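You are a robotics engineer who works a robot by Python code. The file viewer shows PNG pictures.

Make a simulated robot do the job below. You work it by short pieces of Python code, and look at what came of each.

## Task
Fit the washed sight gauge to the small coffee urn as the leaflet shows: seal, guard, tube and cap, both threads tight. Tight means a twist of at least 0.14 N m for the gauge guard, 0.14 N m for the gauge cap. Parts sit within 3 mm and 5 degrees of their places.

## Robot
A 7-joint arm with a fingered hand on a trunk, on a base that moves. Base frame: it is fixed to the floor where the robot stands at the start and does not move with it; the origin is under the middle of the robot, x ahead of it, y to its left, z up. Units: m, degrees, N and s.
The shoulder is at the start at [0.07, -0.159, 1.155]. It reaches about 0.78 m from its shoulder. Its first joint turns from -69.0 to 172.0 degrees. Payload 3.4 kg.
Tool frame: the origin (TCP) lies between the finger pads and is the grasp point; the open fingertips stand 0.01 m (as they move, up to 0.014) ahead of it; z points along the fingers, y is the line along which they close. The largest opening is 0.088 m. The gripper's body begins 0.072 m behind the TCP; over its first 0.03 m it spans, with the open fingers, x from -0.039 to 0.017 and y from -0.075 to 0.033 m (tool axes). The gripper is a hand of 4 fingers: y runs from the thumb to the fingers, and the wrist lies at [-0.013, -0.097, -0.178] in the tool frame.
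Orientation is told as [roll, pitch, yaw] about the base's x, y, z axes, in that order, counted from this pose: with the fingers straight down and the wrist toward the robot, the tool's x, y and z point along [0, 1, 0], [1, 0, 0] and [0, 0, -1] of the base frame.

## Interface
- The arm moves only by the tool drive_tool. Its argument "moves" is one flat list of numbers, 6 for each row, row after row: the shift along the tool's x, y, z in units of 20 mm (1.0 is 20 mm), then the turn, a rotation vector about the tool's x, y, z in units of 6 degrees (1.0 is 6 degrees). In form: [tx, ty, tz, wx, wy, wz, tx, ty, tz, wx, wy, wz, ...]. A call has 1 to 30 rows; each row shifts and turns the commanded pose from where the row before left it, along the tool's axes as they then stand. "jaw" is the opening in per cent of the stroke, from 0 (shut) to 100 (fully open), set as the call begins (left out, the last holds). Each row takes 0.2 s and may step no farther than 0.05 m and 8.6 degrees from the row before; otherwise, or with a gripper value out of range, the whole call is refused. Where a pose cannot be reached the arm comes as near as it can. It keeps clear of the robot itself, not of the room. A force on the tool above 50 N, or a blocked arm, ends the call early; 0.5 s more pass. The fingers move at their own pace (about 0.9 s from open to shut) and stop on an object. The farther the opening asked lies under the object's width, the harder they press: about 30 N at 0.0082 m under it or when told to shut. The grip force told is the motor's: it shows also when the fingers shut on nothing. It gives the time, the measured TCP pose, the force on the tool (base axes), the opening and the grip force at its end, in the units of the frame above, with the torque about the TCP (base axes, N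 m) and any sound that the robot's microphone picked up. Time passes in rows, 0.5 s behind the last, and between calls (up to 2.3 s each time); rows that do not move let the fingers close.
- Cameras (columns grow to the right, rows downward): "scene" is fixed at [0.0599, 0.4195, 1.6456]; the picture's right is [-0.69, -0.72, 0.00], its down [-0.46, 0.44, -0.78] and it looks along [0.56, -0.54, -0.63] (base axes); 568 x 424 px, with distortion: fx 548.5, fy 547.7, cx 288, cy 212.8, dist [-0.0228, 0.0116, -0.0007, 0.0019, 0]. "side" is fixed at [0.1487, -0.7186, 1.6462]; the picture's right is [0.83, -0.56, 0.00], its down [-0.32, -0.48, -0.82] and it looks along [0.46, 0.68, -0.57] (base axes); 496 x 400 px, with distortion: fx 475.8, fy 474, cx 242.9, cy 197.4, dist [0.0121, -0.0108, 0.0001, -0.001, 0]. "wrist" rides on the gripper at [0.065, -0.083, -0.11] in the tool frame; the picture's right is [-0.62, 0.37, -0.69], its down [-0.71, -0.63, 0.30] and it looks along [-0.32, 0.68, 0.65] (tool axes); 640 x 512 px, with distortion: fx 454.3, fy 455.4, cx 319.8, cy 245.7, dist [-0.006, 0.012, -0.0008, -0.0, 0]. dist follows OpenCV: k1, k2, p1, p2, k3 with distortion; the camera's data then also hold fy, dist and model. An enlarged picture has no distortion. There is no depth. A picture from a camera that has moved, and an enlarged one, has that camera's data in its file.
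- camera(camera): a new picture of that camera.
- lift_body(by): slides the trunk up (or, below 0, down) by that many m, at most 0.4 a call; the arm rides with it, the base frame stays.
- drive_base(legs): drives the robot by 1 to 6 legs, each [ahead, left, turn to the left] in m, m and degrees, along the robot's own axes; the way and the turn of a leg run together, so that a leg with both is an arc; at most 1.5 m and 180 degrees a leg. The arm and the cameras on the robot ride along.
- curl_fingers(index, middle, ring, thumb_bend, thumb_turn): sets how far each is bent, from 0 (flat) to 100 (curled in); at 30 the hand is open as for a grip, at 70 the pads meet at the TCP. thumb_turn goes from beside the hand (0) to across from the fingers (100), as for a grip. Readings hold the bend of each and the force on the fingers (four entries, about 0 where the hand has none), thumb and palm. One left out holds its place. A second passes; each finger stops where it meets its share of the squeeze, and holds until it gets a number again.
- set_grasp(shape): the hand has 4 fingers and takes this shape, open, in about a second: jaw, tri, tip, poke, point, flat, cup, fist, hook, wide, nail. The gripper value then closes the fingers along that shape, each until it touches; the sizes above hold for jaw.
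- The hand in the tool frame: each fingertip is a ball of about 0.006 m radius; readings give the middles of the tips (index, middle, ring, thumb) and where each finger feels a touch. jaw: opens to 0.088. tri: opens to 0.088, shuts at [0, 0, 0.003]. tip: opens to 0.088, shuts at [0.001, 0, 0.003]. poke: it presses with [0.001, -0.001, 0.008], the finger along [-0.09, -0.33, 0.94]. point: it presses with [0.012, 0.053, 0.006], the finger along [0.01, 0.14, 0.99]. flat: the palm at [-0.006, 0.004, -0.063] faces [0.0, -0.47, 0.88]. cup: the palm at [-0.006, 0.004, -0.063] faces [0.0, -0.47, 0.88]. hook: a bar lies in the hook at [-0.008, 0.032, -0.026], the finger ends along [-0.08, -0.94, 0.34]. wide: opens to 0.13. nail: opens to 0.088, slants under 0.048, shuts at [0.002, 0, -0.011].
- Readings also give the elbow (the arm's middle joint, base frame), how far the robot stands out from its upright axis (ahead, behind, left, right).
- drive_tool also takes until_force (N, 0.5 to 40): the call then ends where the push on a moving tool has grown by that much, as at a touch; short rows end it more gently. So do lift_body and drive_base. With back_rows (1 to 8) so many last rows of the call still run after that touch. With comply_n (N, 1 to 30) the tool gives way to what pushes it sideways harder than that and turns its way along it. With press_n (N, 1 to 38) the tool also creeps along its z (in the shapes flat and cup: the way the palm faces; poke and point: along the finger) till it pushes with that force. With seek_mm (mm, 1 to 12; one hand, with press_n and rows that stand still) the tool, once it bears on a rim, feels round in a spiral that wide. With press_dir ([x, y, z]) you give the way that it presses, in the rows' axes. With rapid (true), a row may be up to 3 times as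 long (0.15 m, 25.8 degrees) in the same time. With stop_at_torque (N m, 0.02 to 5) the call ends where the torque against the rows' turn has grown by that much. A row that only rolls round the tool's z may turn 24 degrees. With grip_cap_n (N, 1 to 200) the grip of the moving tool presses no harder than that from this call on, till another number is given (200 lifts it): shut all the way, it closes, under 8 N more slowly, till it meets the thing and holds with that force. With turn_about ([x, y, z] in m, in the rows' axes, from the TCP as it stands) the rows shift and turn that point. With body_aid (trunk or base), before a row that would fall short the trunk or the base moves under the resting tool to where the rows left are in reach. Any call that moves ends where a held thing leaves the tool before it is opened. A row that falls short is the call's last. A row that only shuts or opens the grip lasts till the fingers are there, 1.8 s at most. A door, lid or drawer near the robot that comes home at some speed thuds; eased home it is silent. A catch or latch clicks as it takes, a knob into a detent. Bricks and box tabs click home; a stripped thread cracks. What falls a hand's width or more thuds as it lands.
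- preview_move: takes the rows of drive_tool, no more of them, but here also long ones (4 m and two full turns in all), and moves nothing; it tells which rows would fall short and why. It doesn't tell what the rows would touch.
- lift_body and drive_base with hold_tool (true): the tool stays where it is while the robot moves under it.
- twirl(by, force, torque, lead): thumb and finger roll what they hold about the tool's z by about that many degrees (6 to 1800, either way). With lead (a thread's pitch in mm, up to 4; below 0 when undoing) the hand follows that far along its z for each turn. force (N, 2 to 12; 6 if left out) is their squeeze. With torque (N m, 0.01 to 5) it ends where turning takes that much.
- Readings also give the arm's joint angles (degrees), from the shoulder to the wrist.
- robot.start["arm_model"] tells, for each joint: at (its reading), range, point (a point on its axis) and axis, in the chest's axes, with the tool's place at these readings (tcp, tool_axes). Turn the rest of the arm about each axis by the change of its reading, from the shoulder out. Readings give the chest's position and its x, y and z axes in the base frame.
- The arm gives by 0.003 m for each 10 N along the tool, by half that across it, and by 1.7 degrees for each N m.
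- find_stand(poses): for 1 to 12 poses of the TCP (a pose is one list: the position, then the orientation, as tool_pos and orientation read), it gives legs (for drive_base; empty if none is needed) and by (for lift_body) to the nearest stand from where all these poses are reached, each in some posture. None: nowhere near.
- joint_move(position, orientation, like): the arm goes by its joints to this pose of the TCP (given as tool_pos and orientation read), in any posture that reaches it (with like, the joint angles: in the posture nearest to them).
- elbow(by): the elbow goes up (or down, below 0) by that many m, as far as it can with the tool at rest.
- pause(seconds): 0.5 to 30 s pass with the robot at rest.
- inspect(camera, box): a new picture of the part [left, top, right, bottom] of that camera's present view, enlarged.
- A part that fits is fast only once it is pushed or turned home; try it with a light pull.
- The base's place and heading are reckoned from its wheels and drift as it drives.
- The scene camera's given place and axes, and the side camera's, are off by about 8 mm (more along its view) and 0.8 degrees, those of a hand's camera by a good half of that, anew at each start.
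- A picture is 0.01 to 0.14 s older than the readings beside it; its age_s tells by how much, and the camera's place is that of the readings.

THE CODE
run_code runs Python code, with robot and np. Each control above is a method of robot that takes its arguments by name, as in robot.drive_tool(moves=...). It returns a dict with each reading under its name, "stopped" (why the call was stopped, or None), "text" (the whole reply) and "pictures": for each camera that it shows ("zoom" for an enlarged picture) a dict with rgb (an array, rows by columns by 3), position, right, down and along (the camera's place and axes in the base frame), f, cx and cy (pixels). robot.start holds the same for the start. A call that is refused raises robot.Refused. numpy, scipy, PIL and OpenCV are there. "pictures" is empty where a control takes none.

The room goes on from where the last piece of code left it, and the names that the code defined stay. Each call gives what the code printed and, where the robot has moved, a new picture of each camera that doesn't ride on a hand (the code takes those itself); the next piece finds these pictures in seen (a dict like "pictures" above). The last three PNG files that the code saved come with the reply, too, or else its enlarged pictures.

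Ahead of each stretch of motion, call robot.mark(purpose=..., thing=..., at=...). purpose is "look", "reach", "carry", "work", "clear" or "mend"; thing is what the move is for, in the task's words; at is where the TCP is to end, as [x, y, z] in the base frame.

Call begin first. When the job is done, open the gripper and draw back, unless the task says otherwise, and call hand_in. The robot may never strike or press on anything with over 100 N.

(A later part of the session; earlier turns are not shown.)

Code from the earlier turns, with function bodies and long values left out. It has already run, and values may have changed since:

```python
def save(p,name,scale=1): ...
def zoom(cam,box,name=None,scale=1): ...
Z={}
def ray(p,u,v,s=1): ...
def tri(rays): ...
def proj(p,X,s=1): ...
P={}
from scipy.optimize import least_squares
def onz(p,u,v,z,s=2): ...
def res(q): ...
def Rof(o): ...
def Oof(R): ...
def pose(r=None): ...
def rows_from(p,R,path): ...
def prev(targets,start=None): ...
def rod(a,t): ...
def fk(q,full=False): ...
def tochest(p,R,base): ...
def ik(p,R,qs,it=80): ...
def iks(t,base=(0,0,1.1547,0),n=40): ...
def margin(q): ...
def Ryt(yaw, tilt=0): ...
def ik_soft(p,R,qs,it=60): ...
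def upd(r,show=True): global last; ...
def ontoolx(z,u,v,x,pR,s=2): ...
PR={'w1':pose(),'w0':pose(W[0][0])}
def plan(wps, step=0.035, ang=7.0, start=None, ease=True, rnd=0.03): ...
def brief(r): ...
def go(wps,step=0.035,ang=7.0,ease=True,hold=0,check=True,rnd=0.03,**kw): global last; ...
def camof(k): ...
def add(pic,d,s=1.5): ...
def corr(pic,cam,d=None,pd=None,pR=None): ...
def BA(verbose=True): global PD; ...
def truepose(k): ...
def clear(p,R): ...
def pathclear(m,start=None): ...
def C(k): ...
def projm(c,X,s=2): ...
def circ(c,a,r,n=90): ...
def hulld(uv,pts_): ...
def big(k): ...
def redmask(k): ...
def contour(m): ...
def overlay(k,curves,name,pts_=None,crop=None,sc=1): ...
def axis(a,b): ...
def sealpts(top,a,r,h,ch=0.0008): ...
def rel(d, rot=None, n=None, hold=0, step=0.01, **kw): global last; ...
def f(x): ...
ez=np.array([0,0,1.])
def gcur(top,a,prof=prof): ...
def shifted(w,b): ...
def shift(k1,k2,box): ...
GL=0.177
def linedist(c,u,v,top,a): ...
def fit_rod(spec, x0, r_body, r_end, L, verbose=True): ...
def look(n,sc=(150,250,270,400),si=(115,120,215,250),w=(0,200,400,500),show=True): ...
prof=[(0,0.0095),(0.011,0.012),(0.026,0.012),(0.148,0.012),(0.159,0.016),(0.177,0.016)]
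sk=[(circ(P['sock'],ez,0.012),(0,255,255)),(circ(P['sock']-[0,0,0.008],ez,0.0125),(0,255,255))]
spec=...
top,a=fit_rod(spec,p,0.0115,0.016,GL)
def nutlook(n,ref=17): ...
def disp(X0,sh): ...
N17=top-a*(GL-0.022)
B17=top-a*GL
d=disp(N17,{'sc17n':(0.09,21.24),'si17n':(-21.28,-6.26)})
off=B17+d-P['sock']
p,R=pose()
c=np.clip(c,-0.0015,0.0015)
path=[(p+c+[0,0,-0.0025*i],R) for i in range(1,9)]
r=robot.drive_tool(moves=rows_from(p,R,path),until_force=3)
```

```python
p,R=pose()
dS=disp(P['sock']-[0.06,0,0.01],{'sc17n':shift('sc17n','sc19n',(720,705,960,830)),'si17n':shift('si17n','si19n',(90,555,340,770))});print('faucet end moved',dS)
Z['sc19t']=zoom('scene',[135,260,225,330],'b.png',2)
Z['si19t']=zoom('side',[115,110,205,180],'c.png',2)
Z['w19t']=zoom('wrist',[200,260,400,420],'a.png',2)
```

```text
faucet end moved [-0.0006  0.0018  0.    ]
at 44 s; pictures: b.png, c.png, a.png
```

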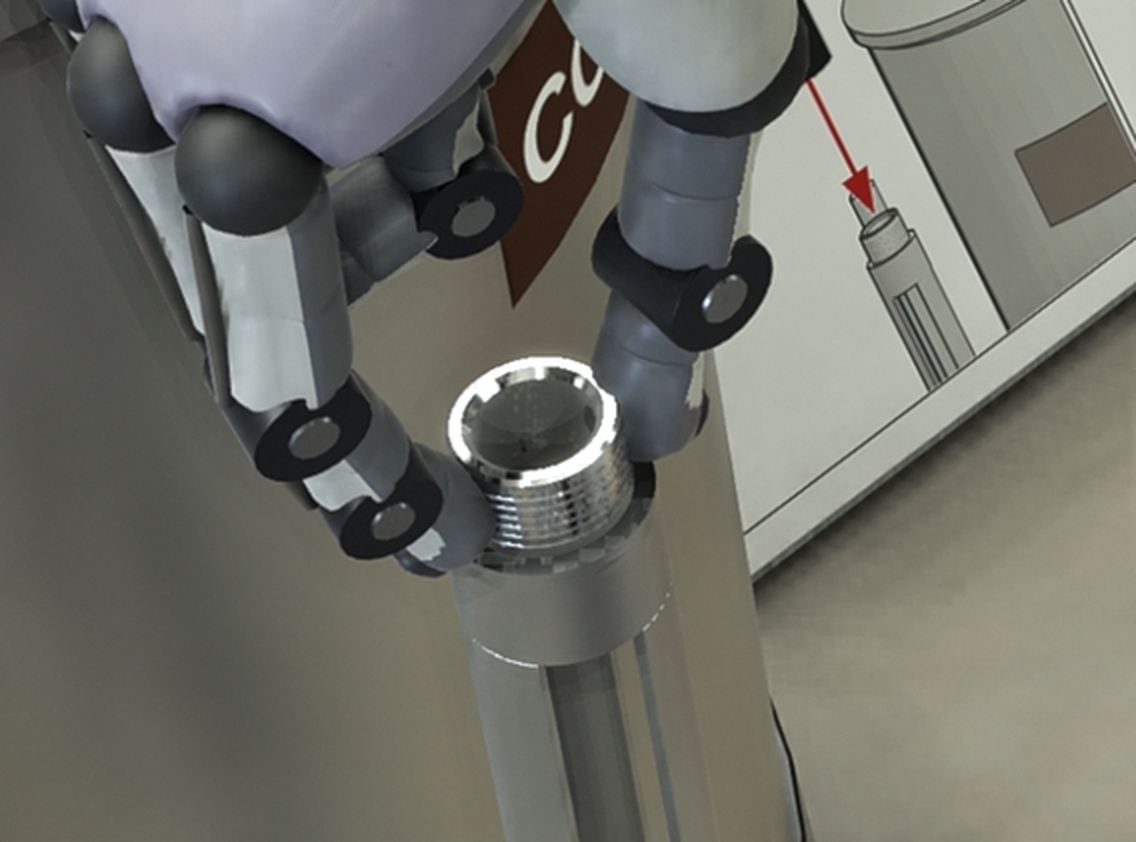

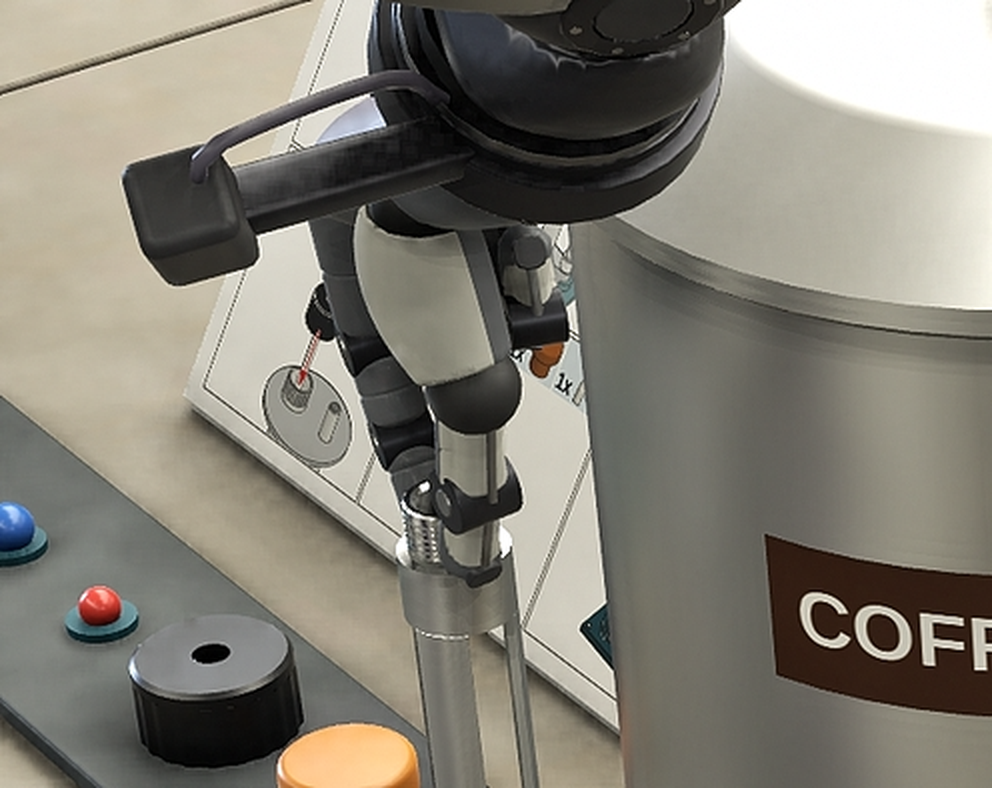

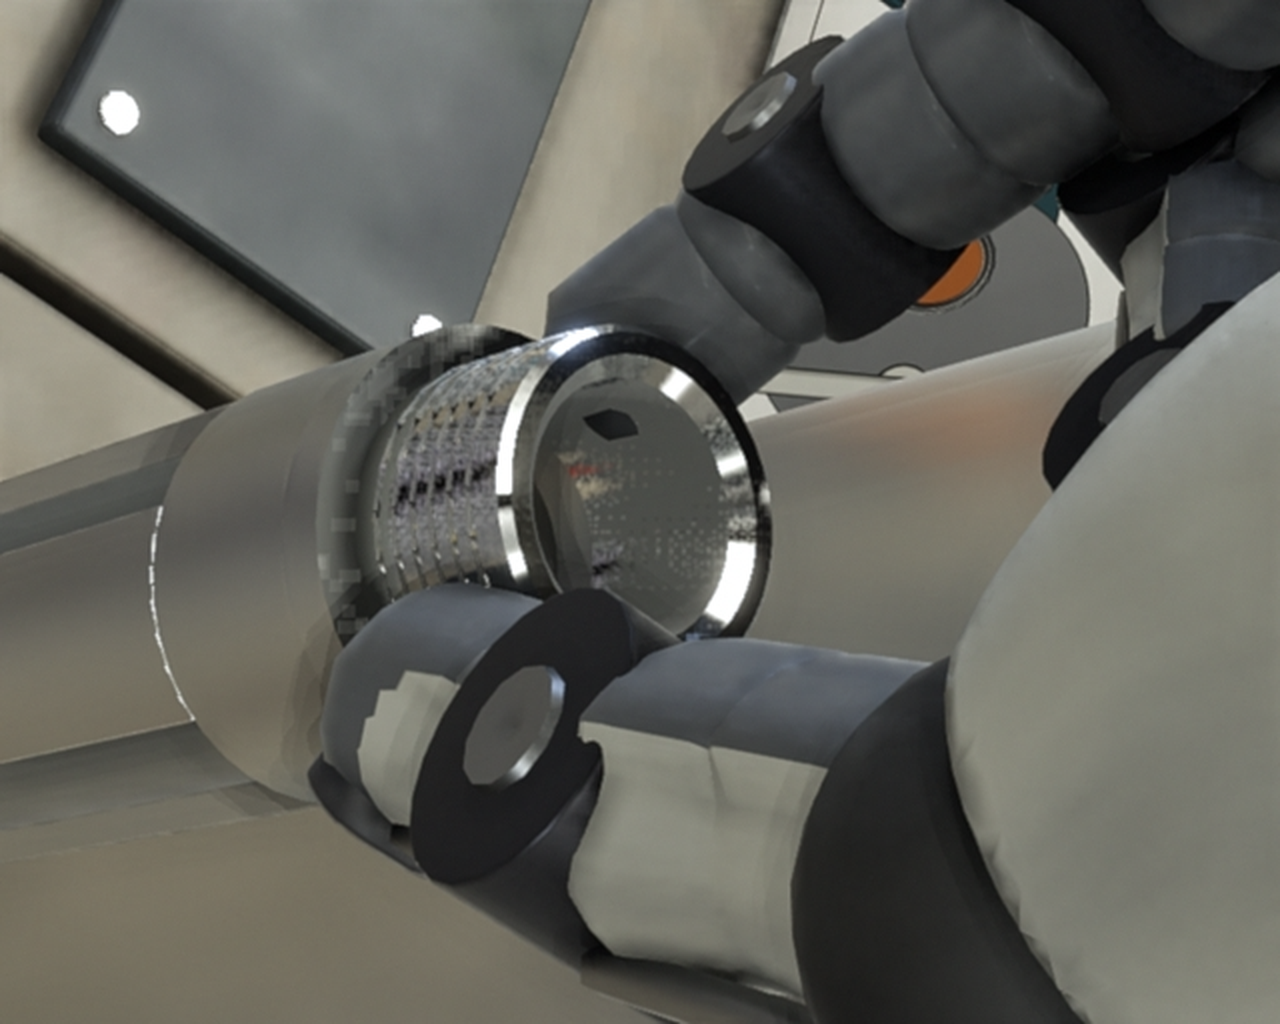

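```python
spec={'sc19t':dict(top=(533,420),edges=[(470,640),(506,838),(672,592),(722,838)]),'sc19n':dict(edges=[(335,5),(422,425),(536,5),(606,410)],end=[(660,540),(535,654),(447,618),(600,633)]),
'si19t':dict(edges=[(405,615),(517,610),(538,780),(427,780)]),'si19n':dict(edges=[(357,5),(403,360),(476,5),(517,370)],end=[(396,505),(551,495),(470,544),(420,535),(525,528)])}
top,a=fit_rod(spec,p,0.0117,0.016,GL)
S1=P['sock']+np.array([-0.0006,0.0015,0])
print('offset of bottom',top-a*GL-S1,'top',top-S1,'top in tool',R.T@(top-p))
def wtool(k,pk):
    c=corr(Z[k],'wrist');p,R=PR[pk];q=dict(c);q.update(position=R.T@(c['position']-p),right=R.T@c['right'],down=R.T@c['down'],along=R.T@c['along']);return q
def ring_in_tool(k,pk,pts_,r_,x0):
    c=wtool(k,pk)
    s=least_squares(lambda x:hulld(projm(c,circ(x,ez,r_)),pts_),x0,x_scale=0.001);return s.x,s.fun.round(1)
for r_ in [0.0093,0.0095]:
    print(ring_in_tool('w11','11',[(790,620),(866,517),(966,660),(890,768),(930,545),(815,715),(810,555),(945,738)],r_,[0,0,-0.013]))
    print(ring_in_tool('w19t','19',[(497,480),(605,326),(772,515),(700,367),(530,365),(755,612),(512,570)],r_,[0,0,-0.003]))
```

```text
top [0.5154 0.1822 1.1026] tilt [0.03 0.26] bottom [0.5153 0.1814 0.9256] res [ 0.07  0.69 -0.36  0.31 -0.31  0.29  0.25  0.6   0.18 -0.25 -0.39 -0.21 -0.45 -0.41  0.32 -0.48 -0.21  0.21 -0.58 -0.57 -0.06 -0.31  0.35 -0.27  0.54  0.56
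  0.31]
offset of bottom [ 0.0003 -0.0005 -0.0038] top [0.0004 0.0003 0.1732] top in tool [ 0.0025 -0.0019 -0.0023]
(array([ 0.0005, -0.0004, -0.0141]), array([ 0.8, -0.5, -2.2,  1. ,  5.7,  2.8, -4.1, -2.6]))
(array([ 0.0024, -0.0039, -0.0056]), array([-0.9, -0.6,  3.3, -3.2,  3.2, -0.6, -1.2]))
(array([-0.001 ,  0.0014, -0.0119]), array([ 0.8, -0.5, -2.2,  1. ,  5.7,  2.8, -4.1, -2.6]))
(array([ 0.001 , -0.0021, -0.0032]), array([-0.9, -0.6,  3.3, -3.2,  3.2, -0.6, -1.2]))
at 44 s; pictures: none, as the robot has not moved
```

```python
p,R=pose()
ax=p+R@np.array([0.0022,-0.003,0])   # guard axis at the TCP's height
Rn=Ryt(99,0);pn=ax-Rn@np.array([0.001,-0.0004,0])+[0,0,-0.0105]
pm=ax-R@np.array([0.001,-0.0004,0])
robot.mark(purpose='work',thing='gauge guard',at=pn.tolist())
m=rows_from(p,R,[((p+pm)/2,R),(pm,R),(pm+[0,0,-0.001],Ryt(88,0)),(pn+[0,0,0.005],Ryt(94,0)),(pn,Rn)])
print(robot.preview_move(moves=m)['text'].split('\n')[0])
r=robot.drive_tool(moves=m,jaw=38);last=r;brief(r)
def toplook(n,sc=(135,260,225,330)):
    PR[str(n)]=pose()
    Z['sc%dt'%n]=zoom('scene',list(sc),'b.png',2)
    Z['si%dt'%n]=zoom('side',[105,110,225,240],'c.png',2)
    Z['w%dt'%n]=zoom('wrist',[180,240,420,432],'a.png',2)
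toplook(20)
```

```text
every row is in reach
{'time_s': 45.3, 'stopped': None, 'tool_pos': [0.517, 0.1854, 1.0893], 'orientation': [-0.1, 0.1, 99.3], 'contact_force': [-1.1, -0.6, -0.7], 'moment': [-0.03, -0.03, -0.02], 'grip_width': 0.0354, 'grasp_force': 0.2, 'finger forces': [0.0, 0.0, 0.0, 0.0, 0.0, 0.0], 'joint angles': [141.6, -7.0, 3.1, 74.0, -137.7, 74.3, 72.5]}
fingertips: [[0.0, 0.0229, 0.0036], [-0.007, -0.0026, -0.0399], [-0.0215, -0.0065, -0.0465], [-0.0009, -0.0245, 0.0019]] | joints allow a turn about the tool's z of: [50.0, -60.0] | chest position: [0.0022, 0.1878, 1.155]
at 45 s; pictures: scene, side, b.png, c.png, a.png
```

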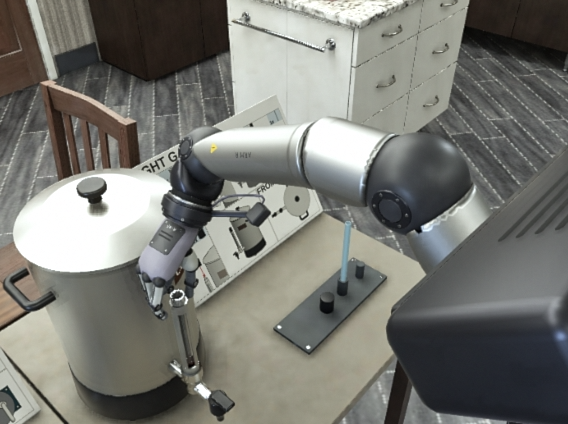

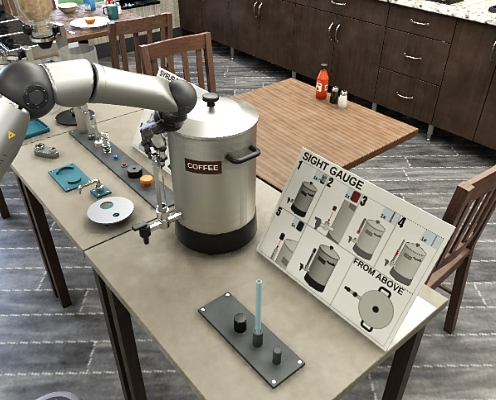

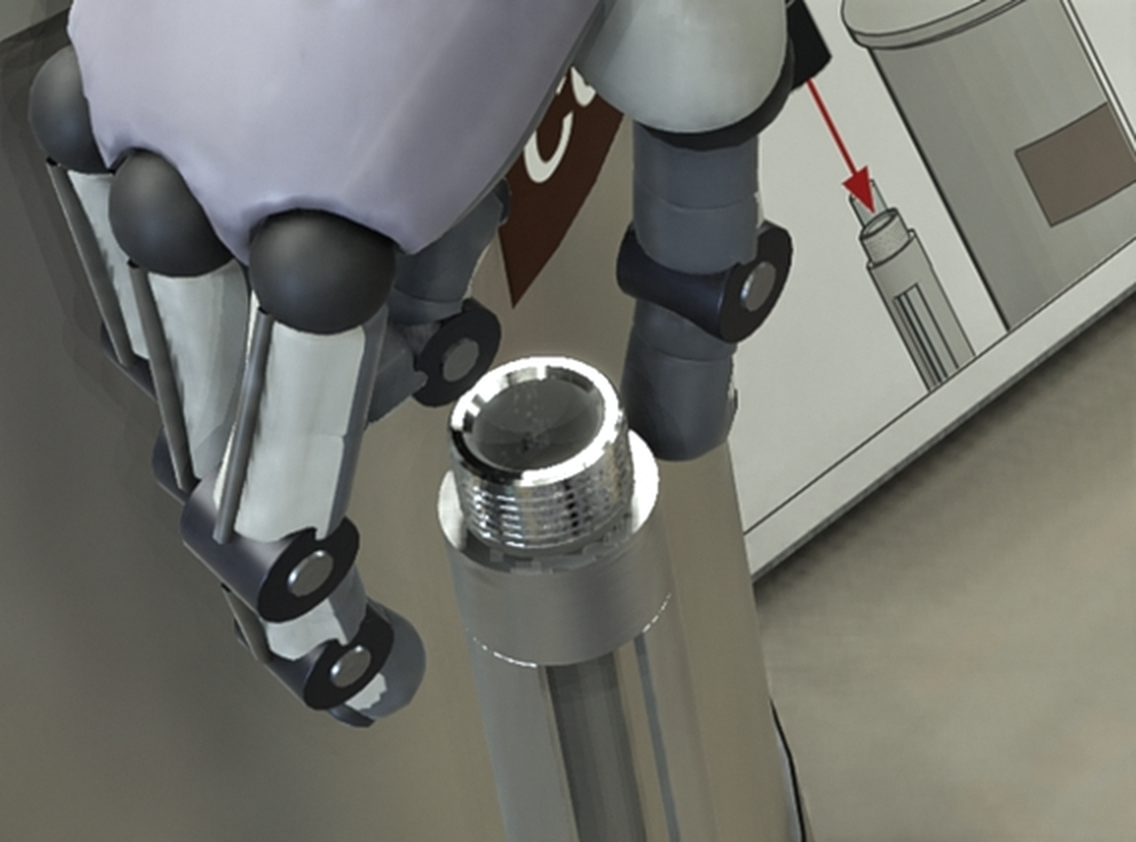

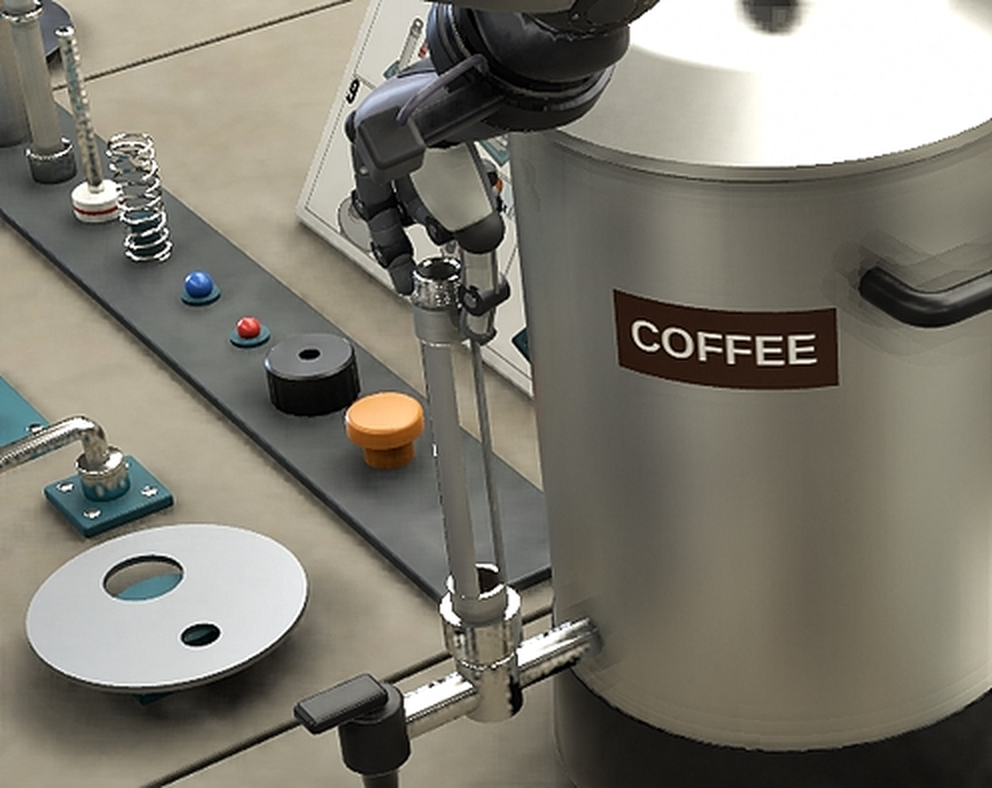

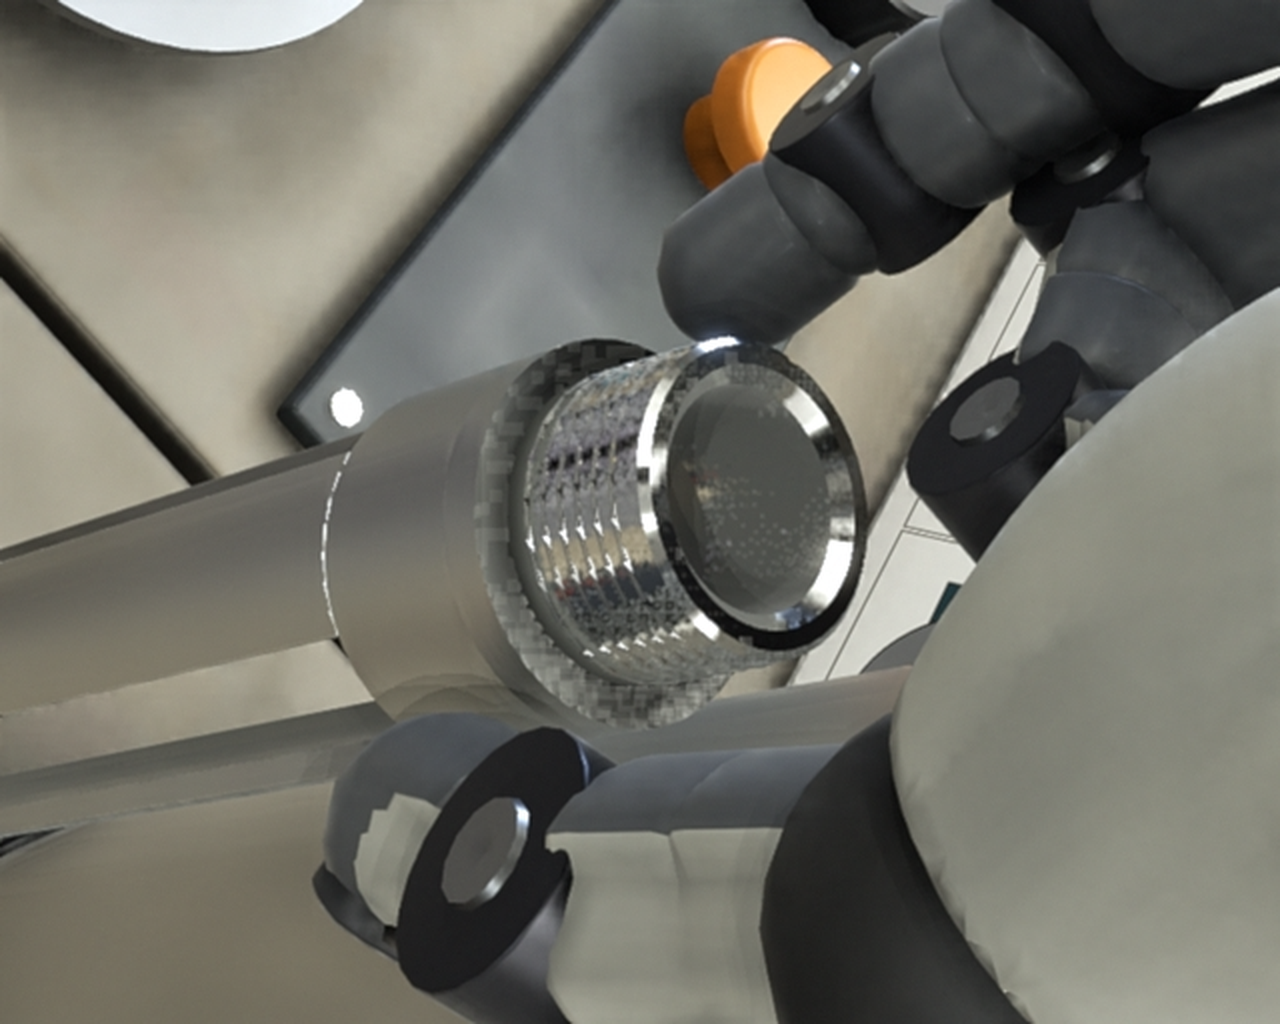

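```python
print(ring_in_tool('w20t','20',[(638,470),(728,337),(866,525),(780,651),(835,400),(660,585),(665,372),(845,610)],0.0093,[0,0,-0.013]))
p,R=pose();print(R.T@(top-p))
c=C('sc20t');
for t in [0,3]: print(proj(c,p+R@np.array(last['fingertips'][t]),2)[0])
```

```text
(array([ 0.0029, -0.005 , -0.014 ]), array([-1.7, -2.1,  0.4, -4.6,  4.3,  7.1, -1.3,  0.5]))
[ 0.0021 -0.0029 -0.0133]
[366.6685 664.5216]
[671.5917 390.8499]
at 45 s; pictures: none, as the robot has not moved
```

```python
r=robot.drive_tool(moves=[0.0018/0.02,-0.0035/0.02,0.0005/0.02,0,0,0]);last=r;brief(r)
Z['w21t']=zoom('wrist',[180,240,420,432],'a.png',2);PR['21']=pose()
print(shift('w20t','w21t',(630,330,870,660)))
```

```text
{'time_s': 45.9, 'stopped': None, 'tool_pos': [0.5155, 0.1814, 1.089], 'orientation': [-0.1, 0.0, 99.3], 'contact_force': [-0.9, -0.3, 0.8], 'moment': [-0.01, 0.01, 0.02], 'grip_width': 0.0359, 'grasp_force': 0.1, 'finger forces': [0.0, 0.0, 0.1, 0.0, 0.0, 0.0], 'joint angles': [141.9, -6.7, 2.8, 74.8, -137.7, 74.1, 72.0]}
fingertips: [[0.0, 0.0229, 0.0036], [-0.0084, -0.0031, -0.0406], [-0.0215, -0.0065, -0.0465], [-0.0009, -0.0245, 0.0019]] | joints allow a turn about the tool's z of: [50.0, -60.0] | chest position: [0.0021, 0.1876, 1.155]
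(48.03, -18.13, 0.711)
at 46 s; pictures: scene, side, a.png
```

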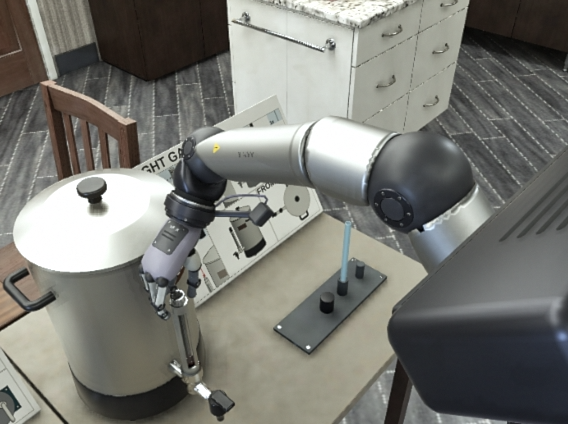

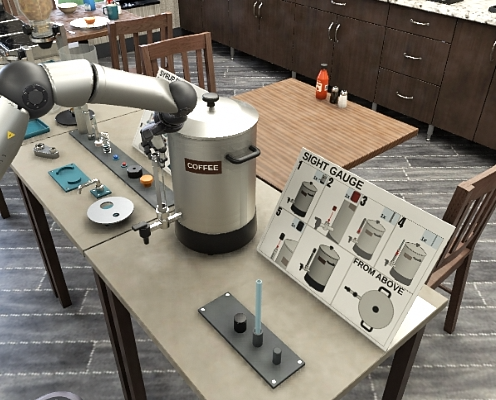

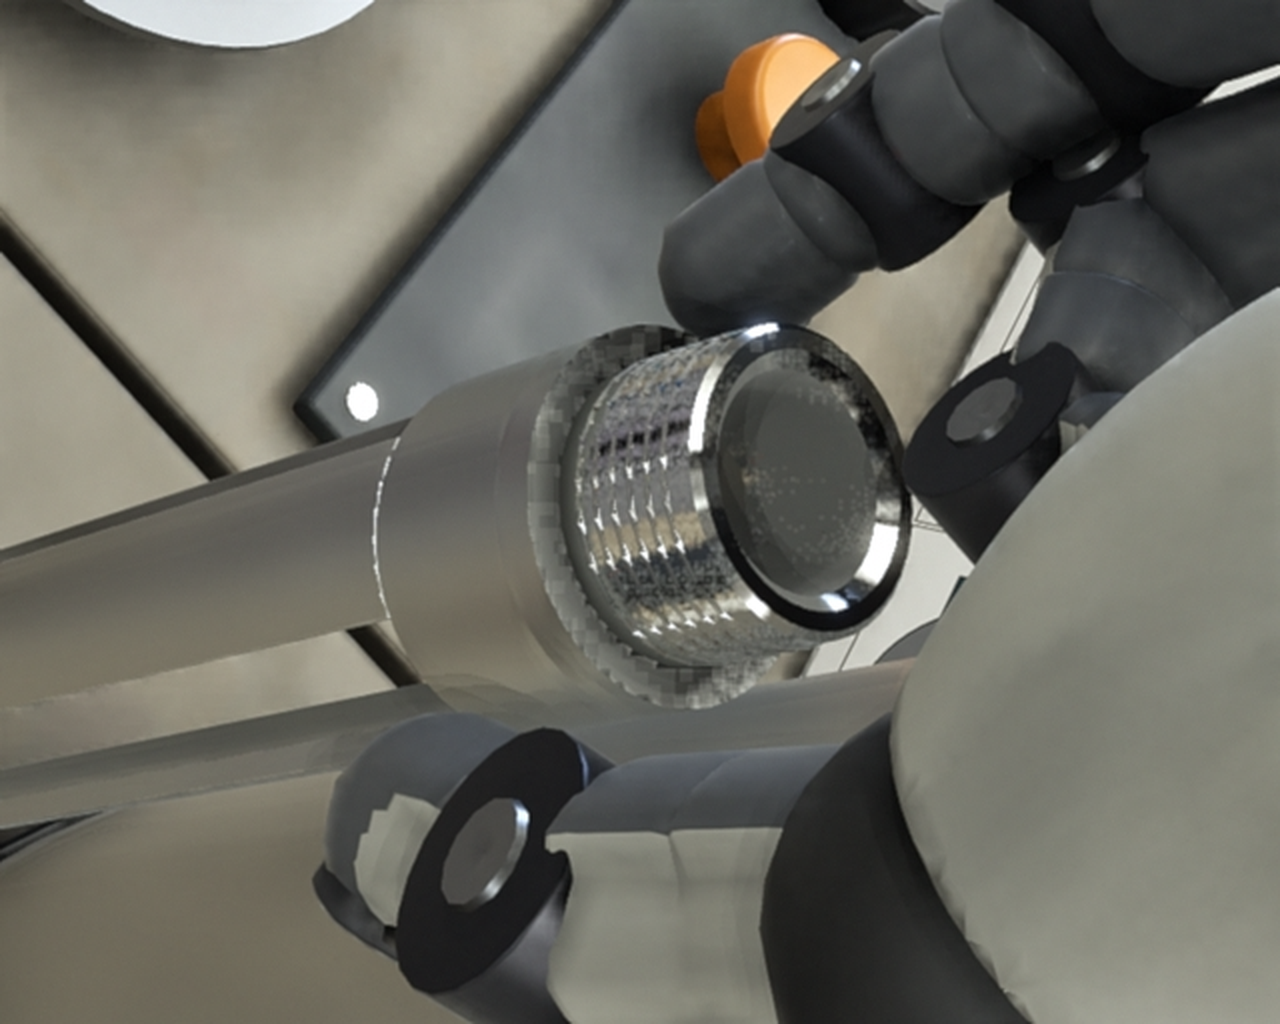

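```python
r=robot.twirl(by=360,force=8,torque=0.2,lead=1.5);last=r;print(r['text'])
toplook(22)
print(shift('sc20t','sc22t',(440,350,640,500)))
```

```text
time_s: 69.0
tool_pos: [0.5162, 0.1801, 1.086]
orientation: [-0.1, 0.0, 99.3]
contact_force: [-0.3, 1.0, -0.7]
mean force: [-0.44, -0.18, 0.19]
moment: [0.03, -0.03, -0.01]
grip_width: 0.0236
grasp_force: 0.1
shape: tip
bend: [59.0, 95.0, 97.0, 63.0, 100.0]
finger forces: [0.1, 0.1, 0.0, 0.1, 0.0, 0.0]
fingertips: [[0.0066, 0.0174, 0.0026], [-0.0069, -0.0041, -0.0425], [-0.0212, -0.0055, -0.0494], [-0.0069, -0.0191, 0.0032]]
joint angles: [141.8, -6.7, 2.8, 74.9, -137.7, 74.0, 71.9]
elbow: [0.2643, 0.0647, 1.357]
trunk travel left (down, up): [-0.778, 0.062]
robot x, y, heading: [0.0026, 0.1886, -0.3]
stands out: [0.588, 0.225, 0.228, 0.229]
chest position: [0.0022, 0.1877, 1.155]
chest axes: [[1.0, -0.0027, -0.0008], [0.0027, 1.0, 0.0006], [0.0008, -0.0006, 1.0]]
fingers rolled: 364.0
strokes: 10
(2.73, 12.46, 0.812)
at 69 s; pictures: scene, side, b.png, c.png, a.png
```

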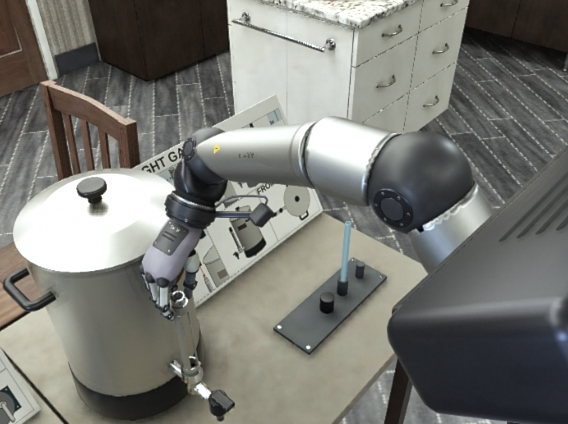

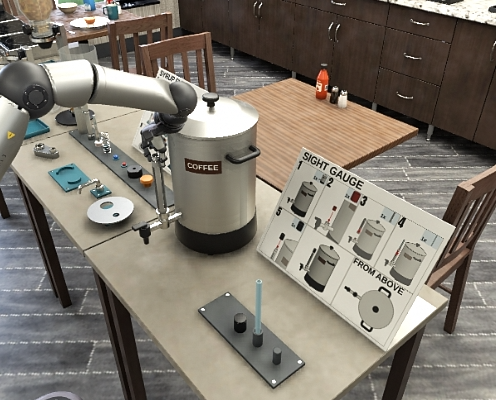

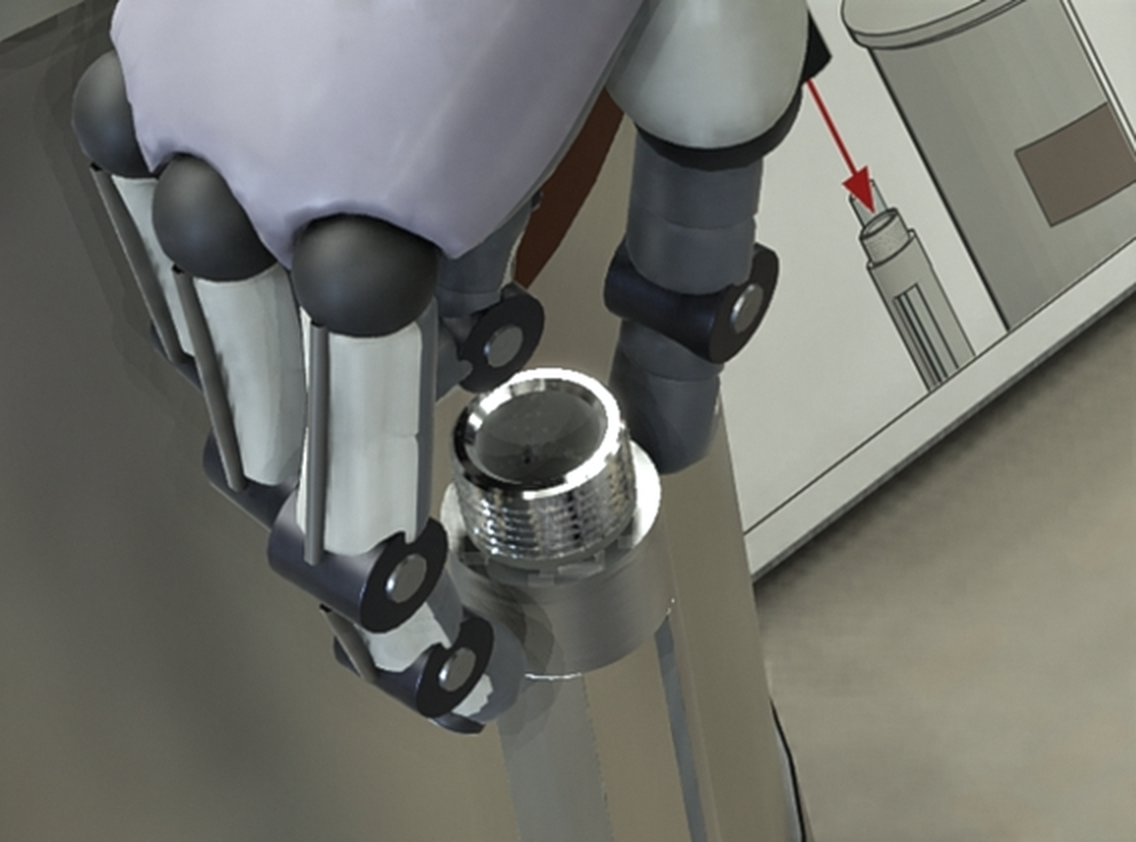

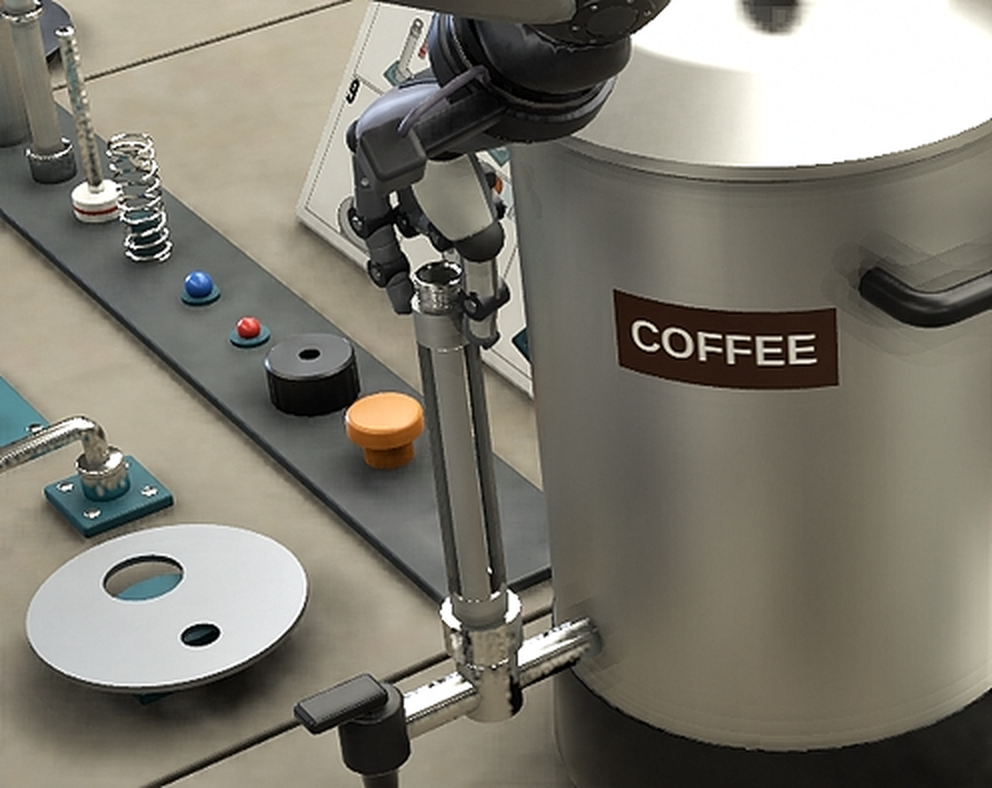

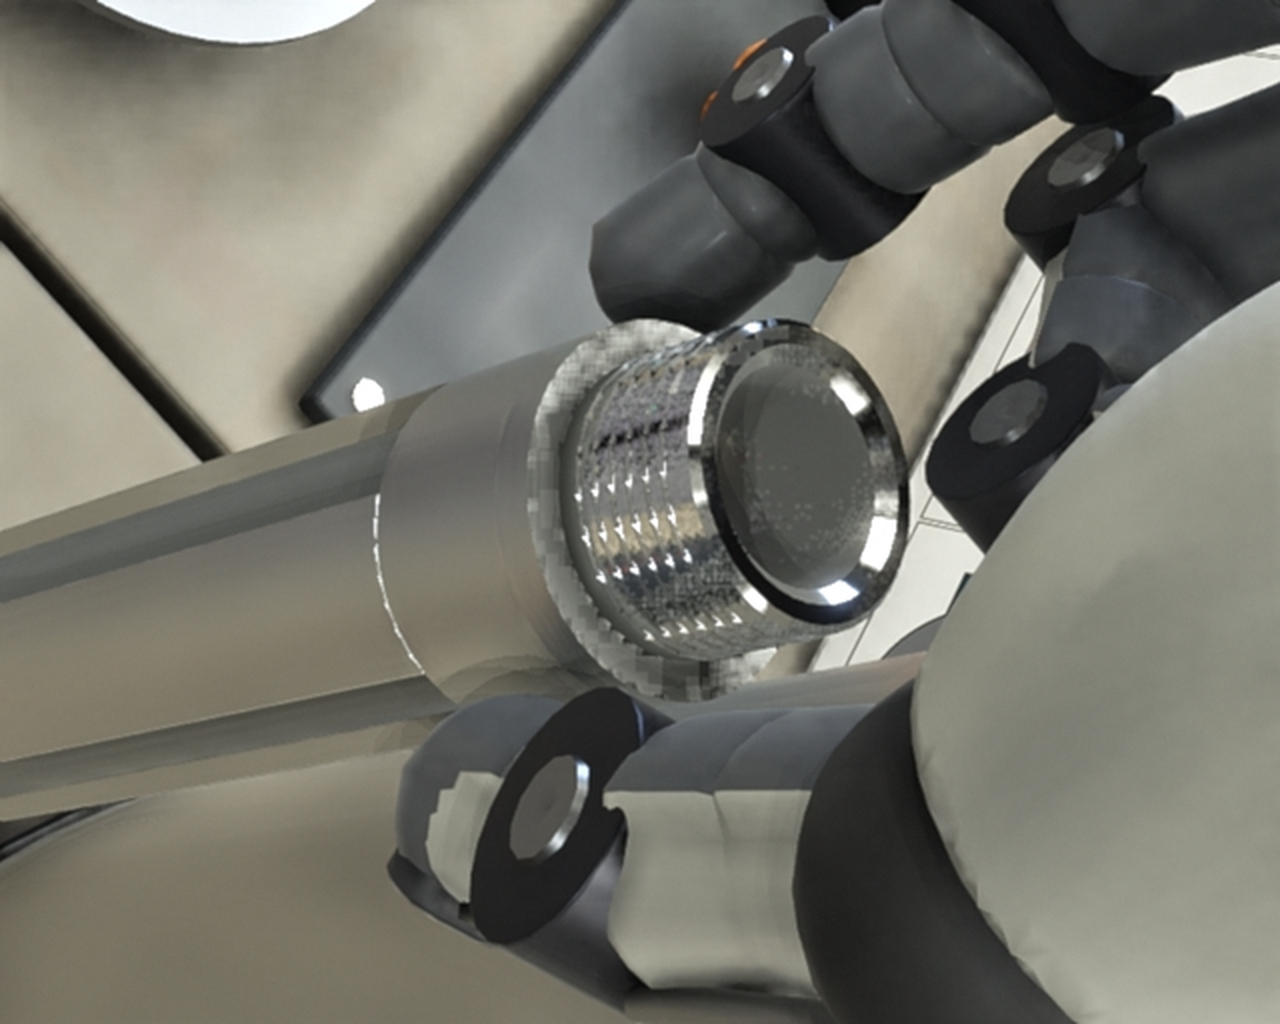

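```python
r=robot.twirl(by=720,force=8,torque=0.2,lead=1.8);last=r;print(r['text'])
toplook(23)
print(shift('sc20t','sc23t',(440,350,640,500)))
```

```text
time_s: 113.2
tool_pos: [0.5173, 0.1802, 1.0844]
orientation: [-0.1, 0.0, 99.3]
contact_force: [0.9, 0.0, 0.4]
mean force: [0.11, -0.92, 0.08]
moment: [0.05, 0.01, 0.01]
grip_width: 0.0213
grasp_force: 0.0
shape: tip
bend: [58.0, 95.0, 97.0, 65.0, 100.0]
finger forces: [0.0, 0.0, 0.0, 0.0, 0.0, 0.0]
fingertips: [[0.006, 0.0188, 0.0039], [-0.0067, -0.0018, -0.0415], [-0.0212, -0.0055, -0.0494], [-0.0066, -0.0183, 0.0029]]
joint angles: [141.4, -6.8, 2.8, 75.0, -137.6, 73.6, 71.6]
elbow: [0.263, 0.0666, 1.3564]
trunk travel left (down, up): [-0.778, 0.062]
robot x, y, heading: [0.0027, 0.1886, -0.3]
stands out: [0.588, 0.225, 0.228, 0.229]
chest position: [0.0022, 0.1878, 1.155]
chest axes: [[1.0, -0.0027, -0.0008], [0.0027, 1.0, 0.0006], [0.0008, -0.0006, 1.0]]
fingers rolled: 719.0
strokes: 21
(5.89, 28.49, 0.769)
at 113 s; pictures: scene, side, b.png, c.png, a.png
```

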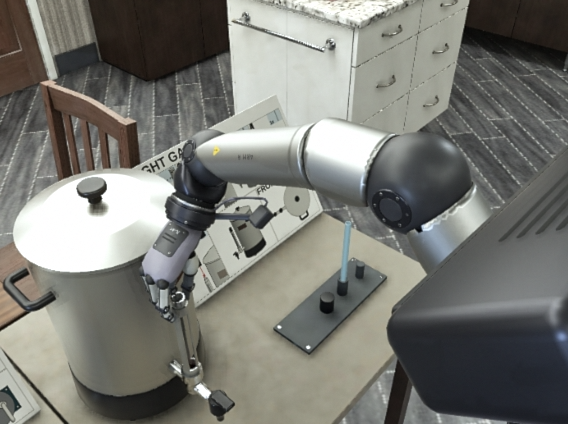

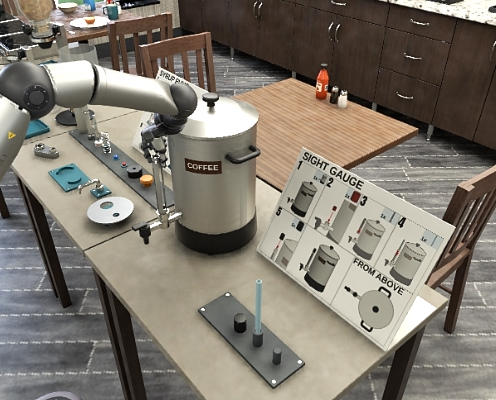

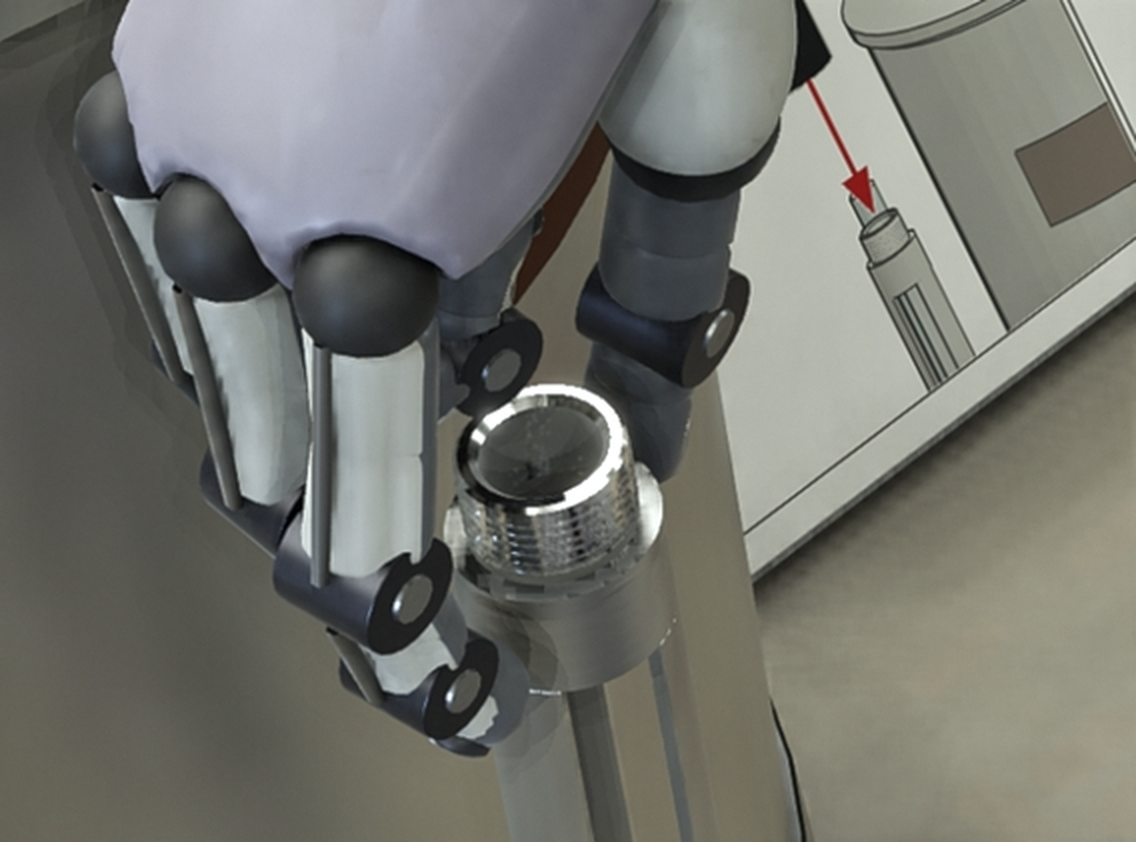

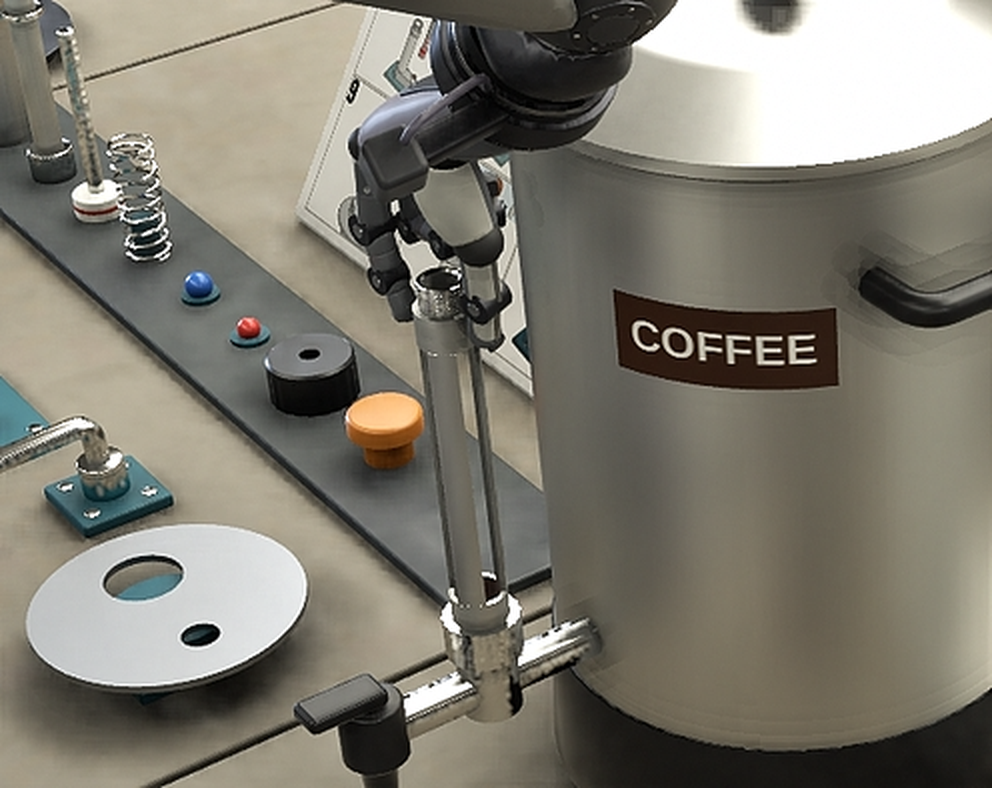

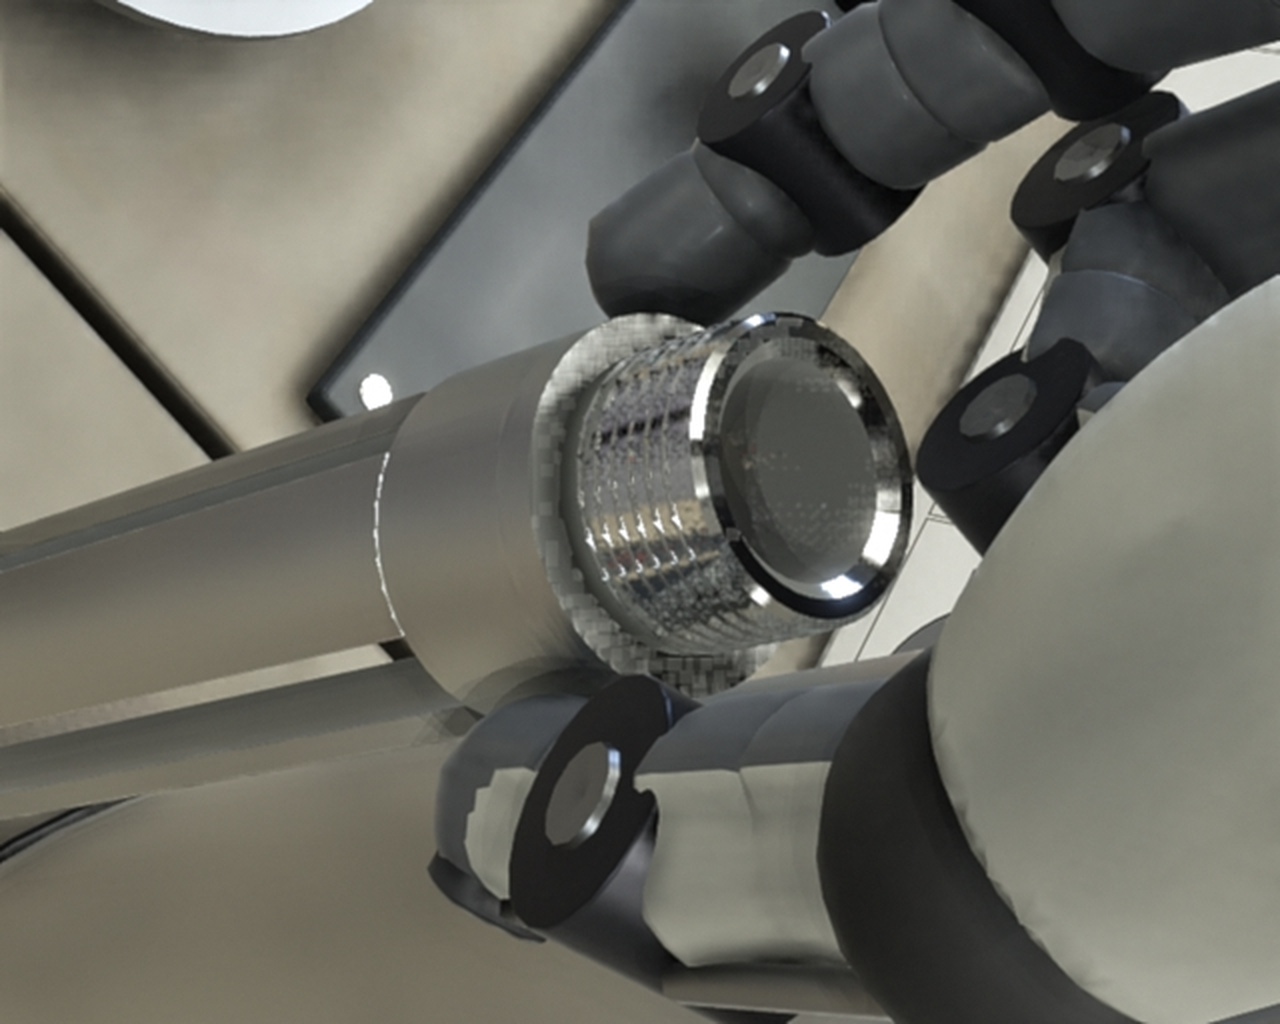

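```python
print(ring_in_tool('w23t','23',[(689,440),(778,312),(914,490),(830,617),(880,368),(712,548),(715,350),(893,578)],0.0093,[0,0,-0.013]))
p,R=pose();print(R.T@(top-[0,0,0.0045]-p))
r=robot.drive_tool(moves=[0.0]*6*3,jaw=0,grip_cap_n=26);last=r;brief(r)
toplook(24)
```

```text
(array([ 0.0016, -0.    , -0.015 ]), array([ 1.8, -3.8,  2.1, -5.7,  5.6,  7. , -2.7,  0.3]))
[ 0.0016  0.0023 -0.0137]
{'time_s': 115.4, 'stopped': None, 'tool_pos': [0.5161, 0.181, 1.084], 'orientation': [-0.1, 0.0, 99.2], 'contact_force': [1.9, -2.9, -0.2], 'moment': [0.01, -0.02, -0.06], 'grip_width': 0.0138, 'grasp_force': 26.1, 'finger forces': [24.6, 0.1, 0.2, 0.0, 27.0, 0.1], 'joint angles': [141.6, -6.8, 2.8, 75.2, -137.5, 73.5, 71.5]}
mean force: [0.38, -0.82, -0.08] | fingertips: [[0.0001, 0.0154, 0.0034], [-0.0068, -0.0014, -0.0493], [-0.0212, -0.004, -0.0553], [-0.0004, -0.0138, 0.0029]] | touch: [[0.0003, 0.0115, 0.0029], -, -, [-0.0003, -0.0114, 0.0029]] | joints allow a turn about the tool's z of: [50.0, -60.0] | chest position: [0.0013, 0.1884, 1.1551]
at 115 s; pictures: scene, side, b.png, c.png, a.png
```

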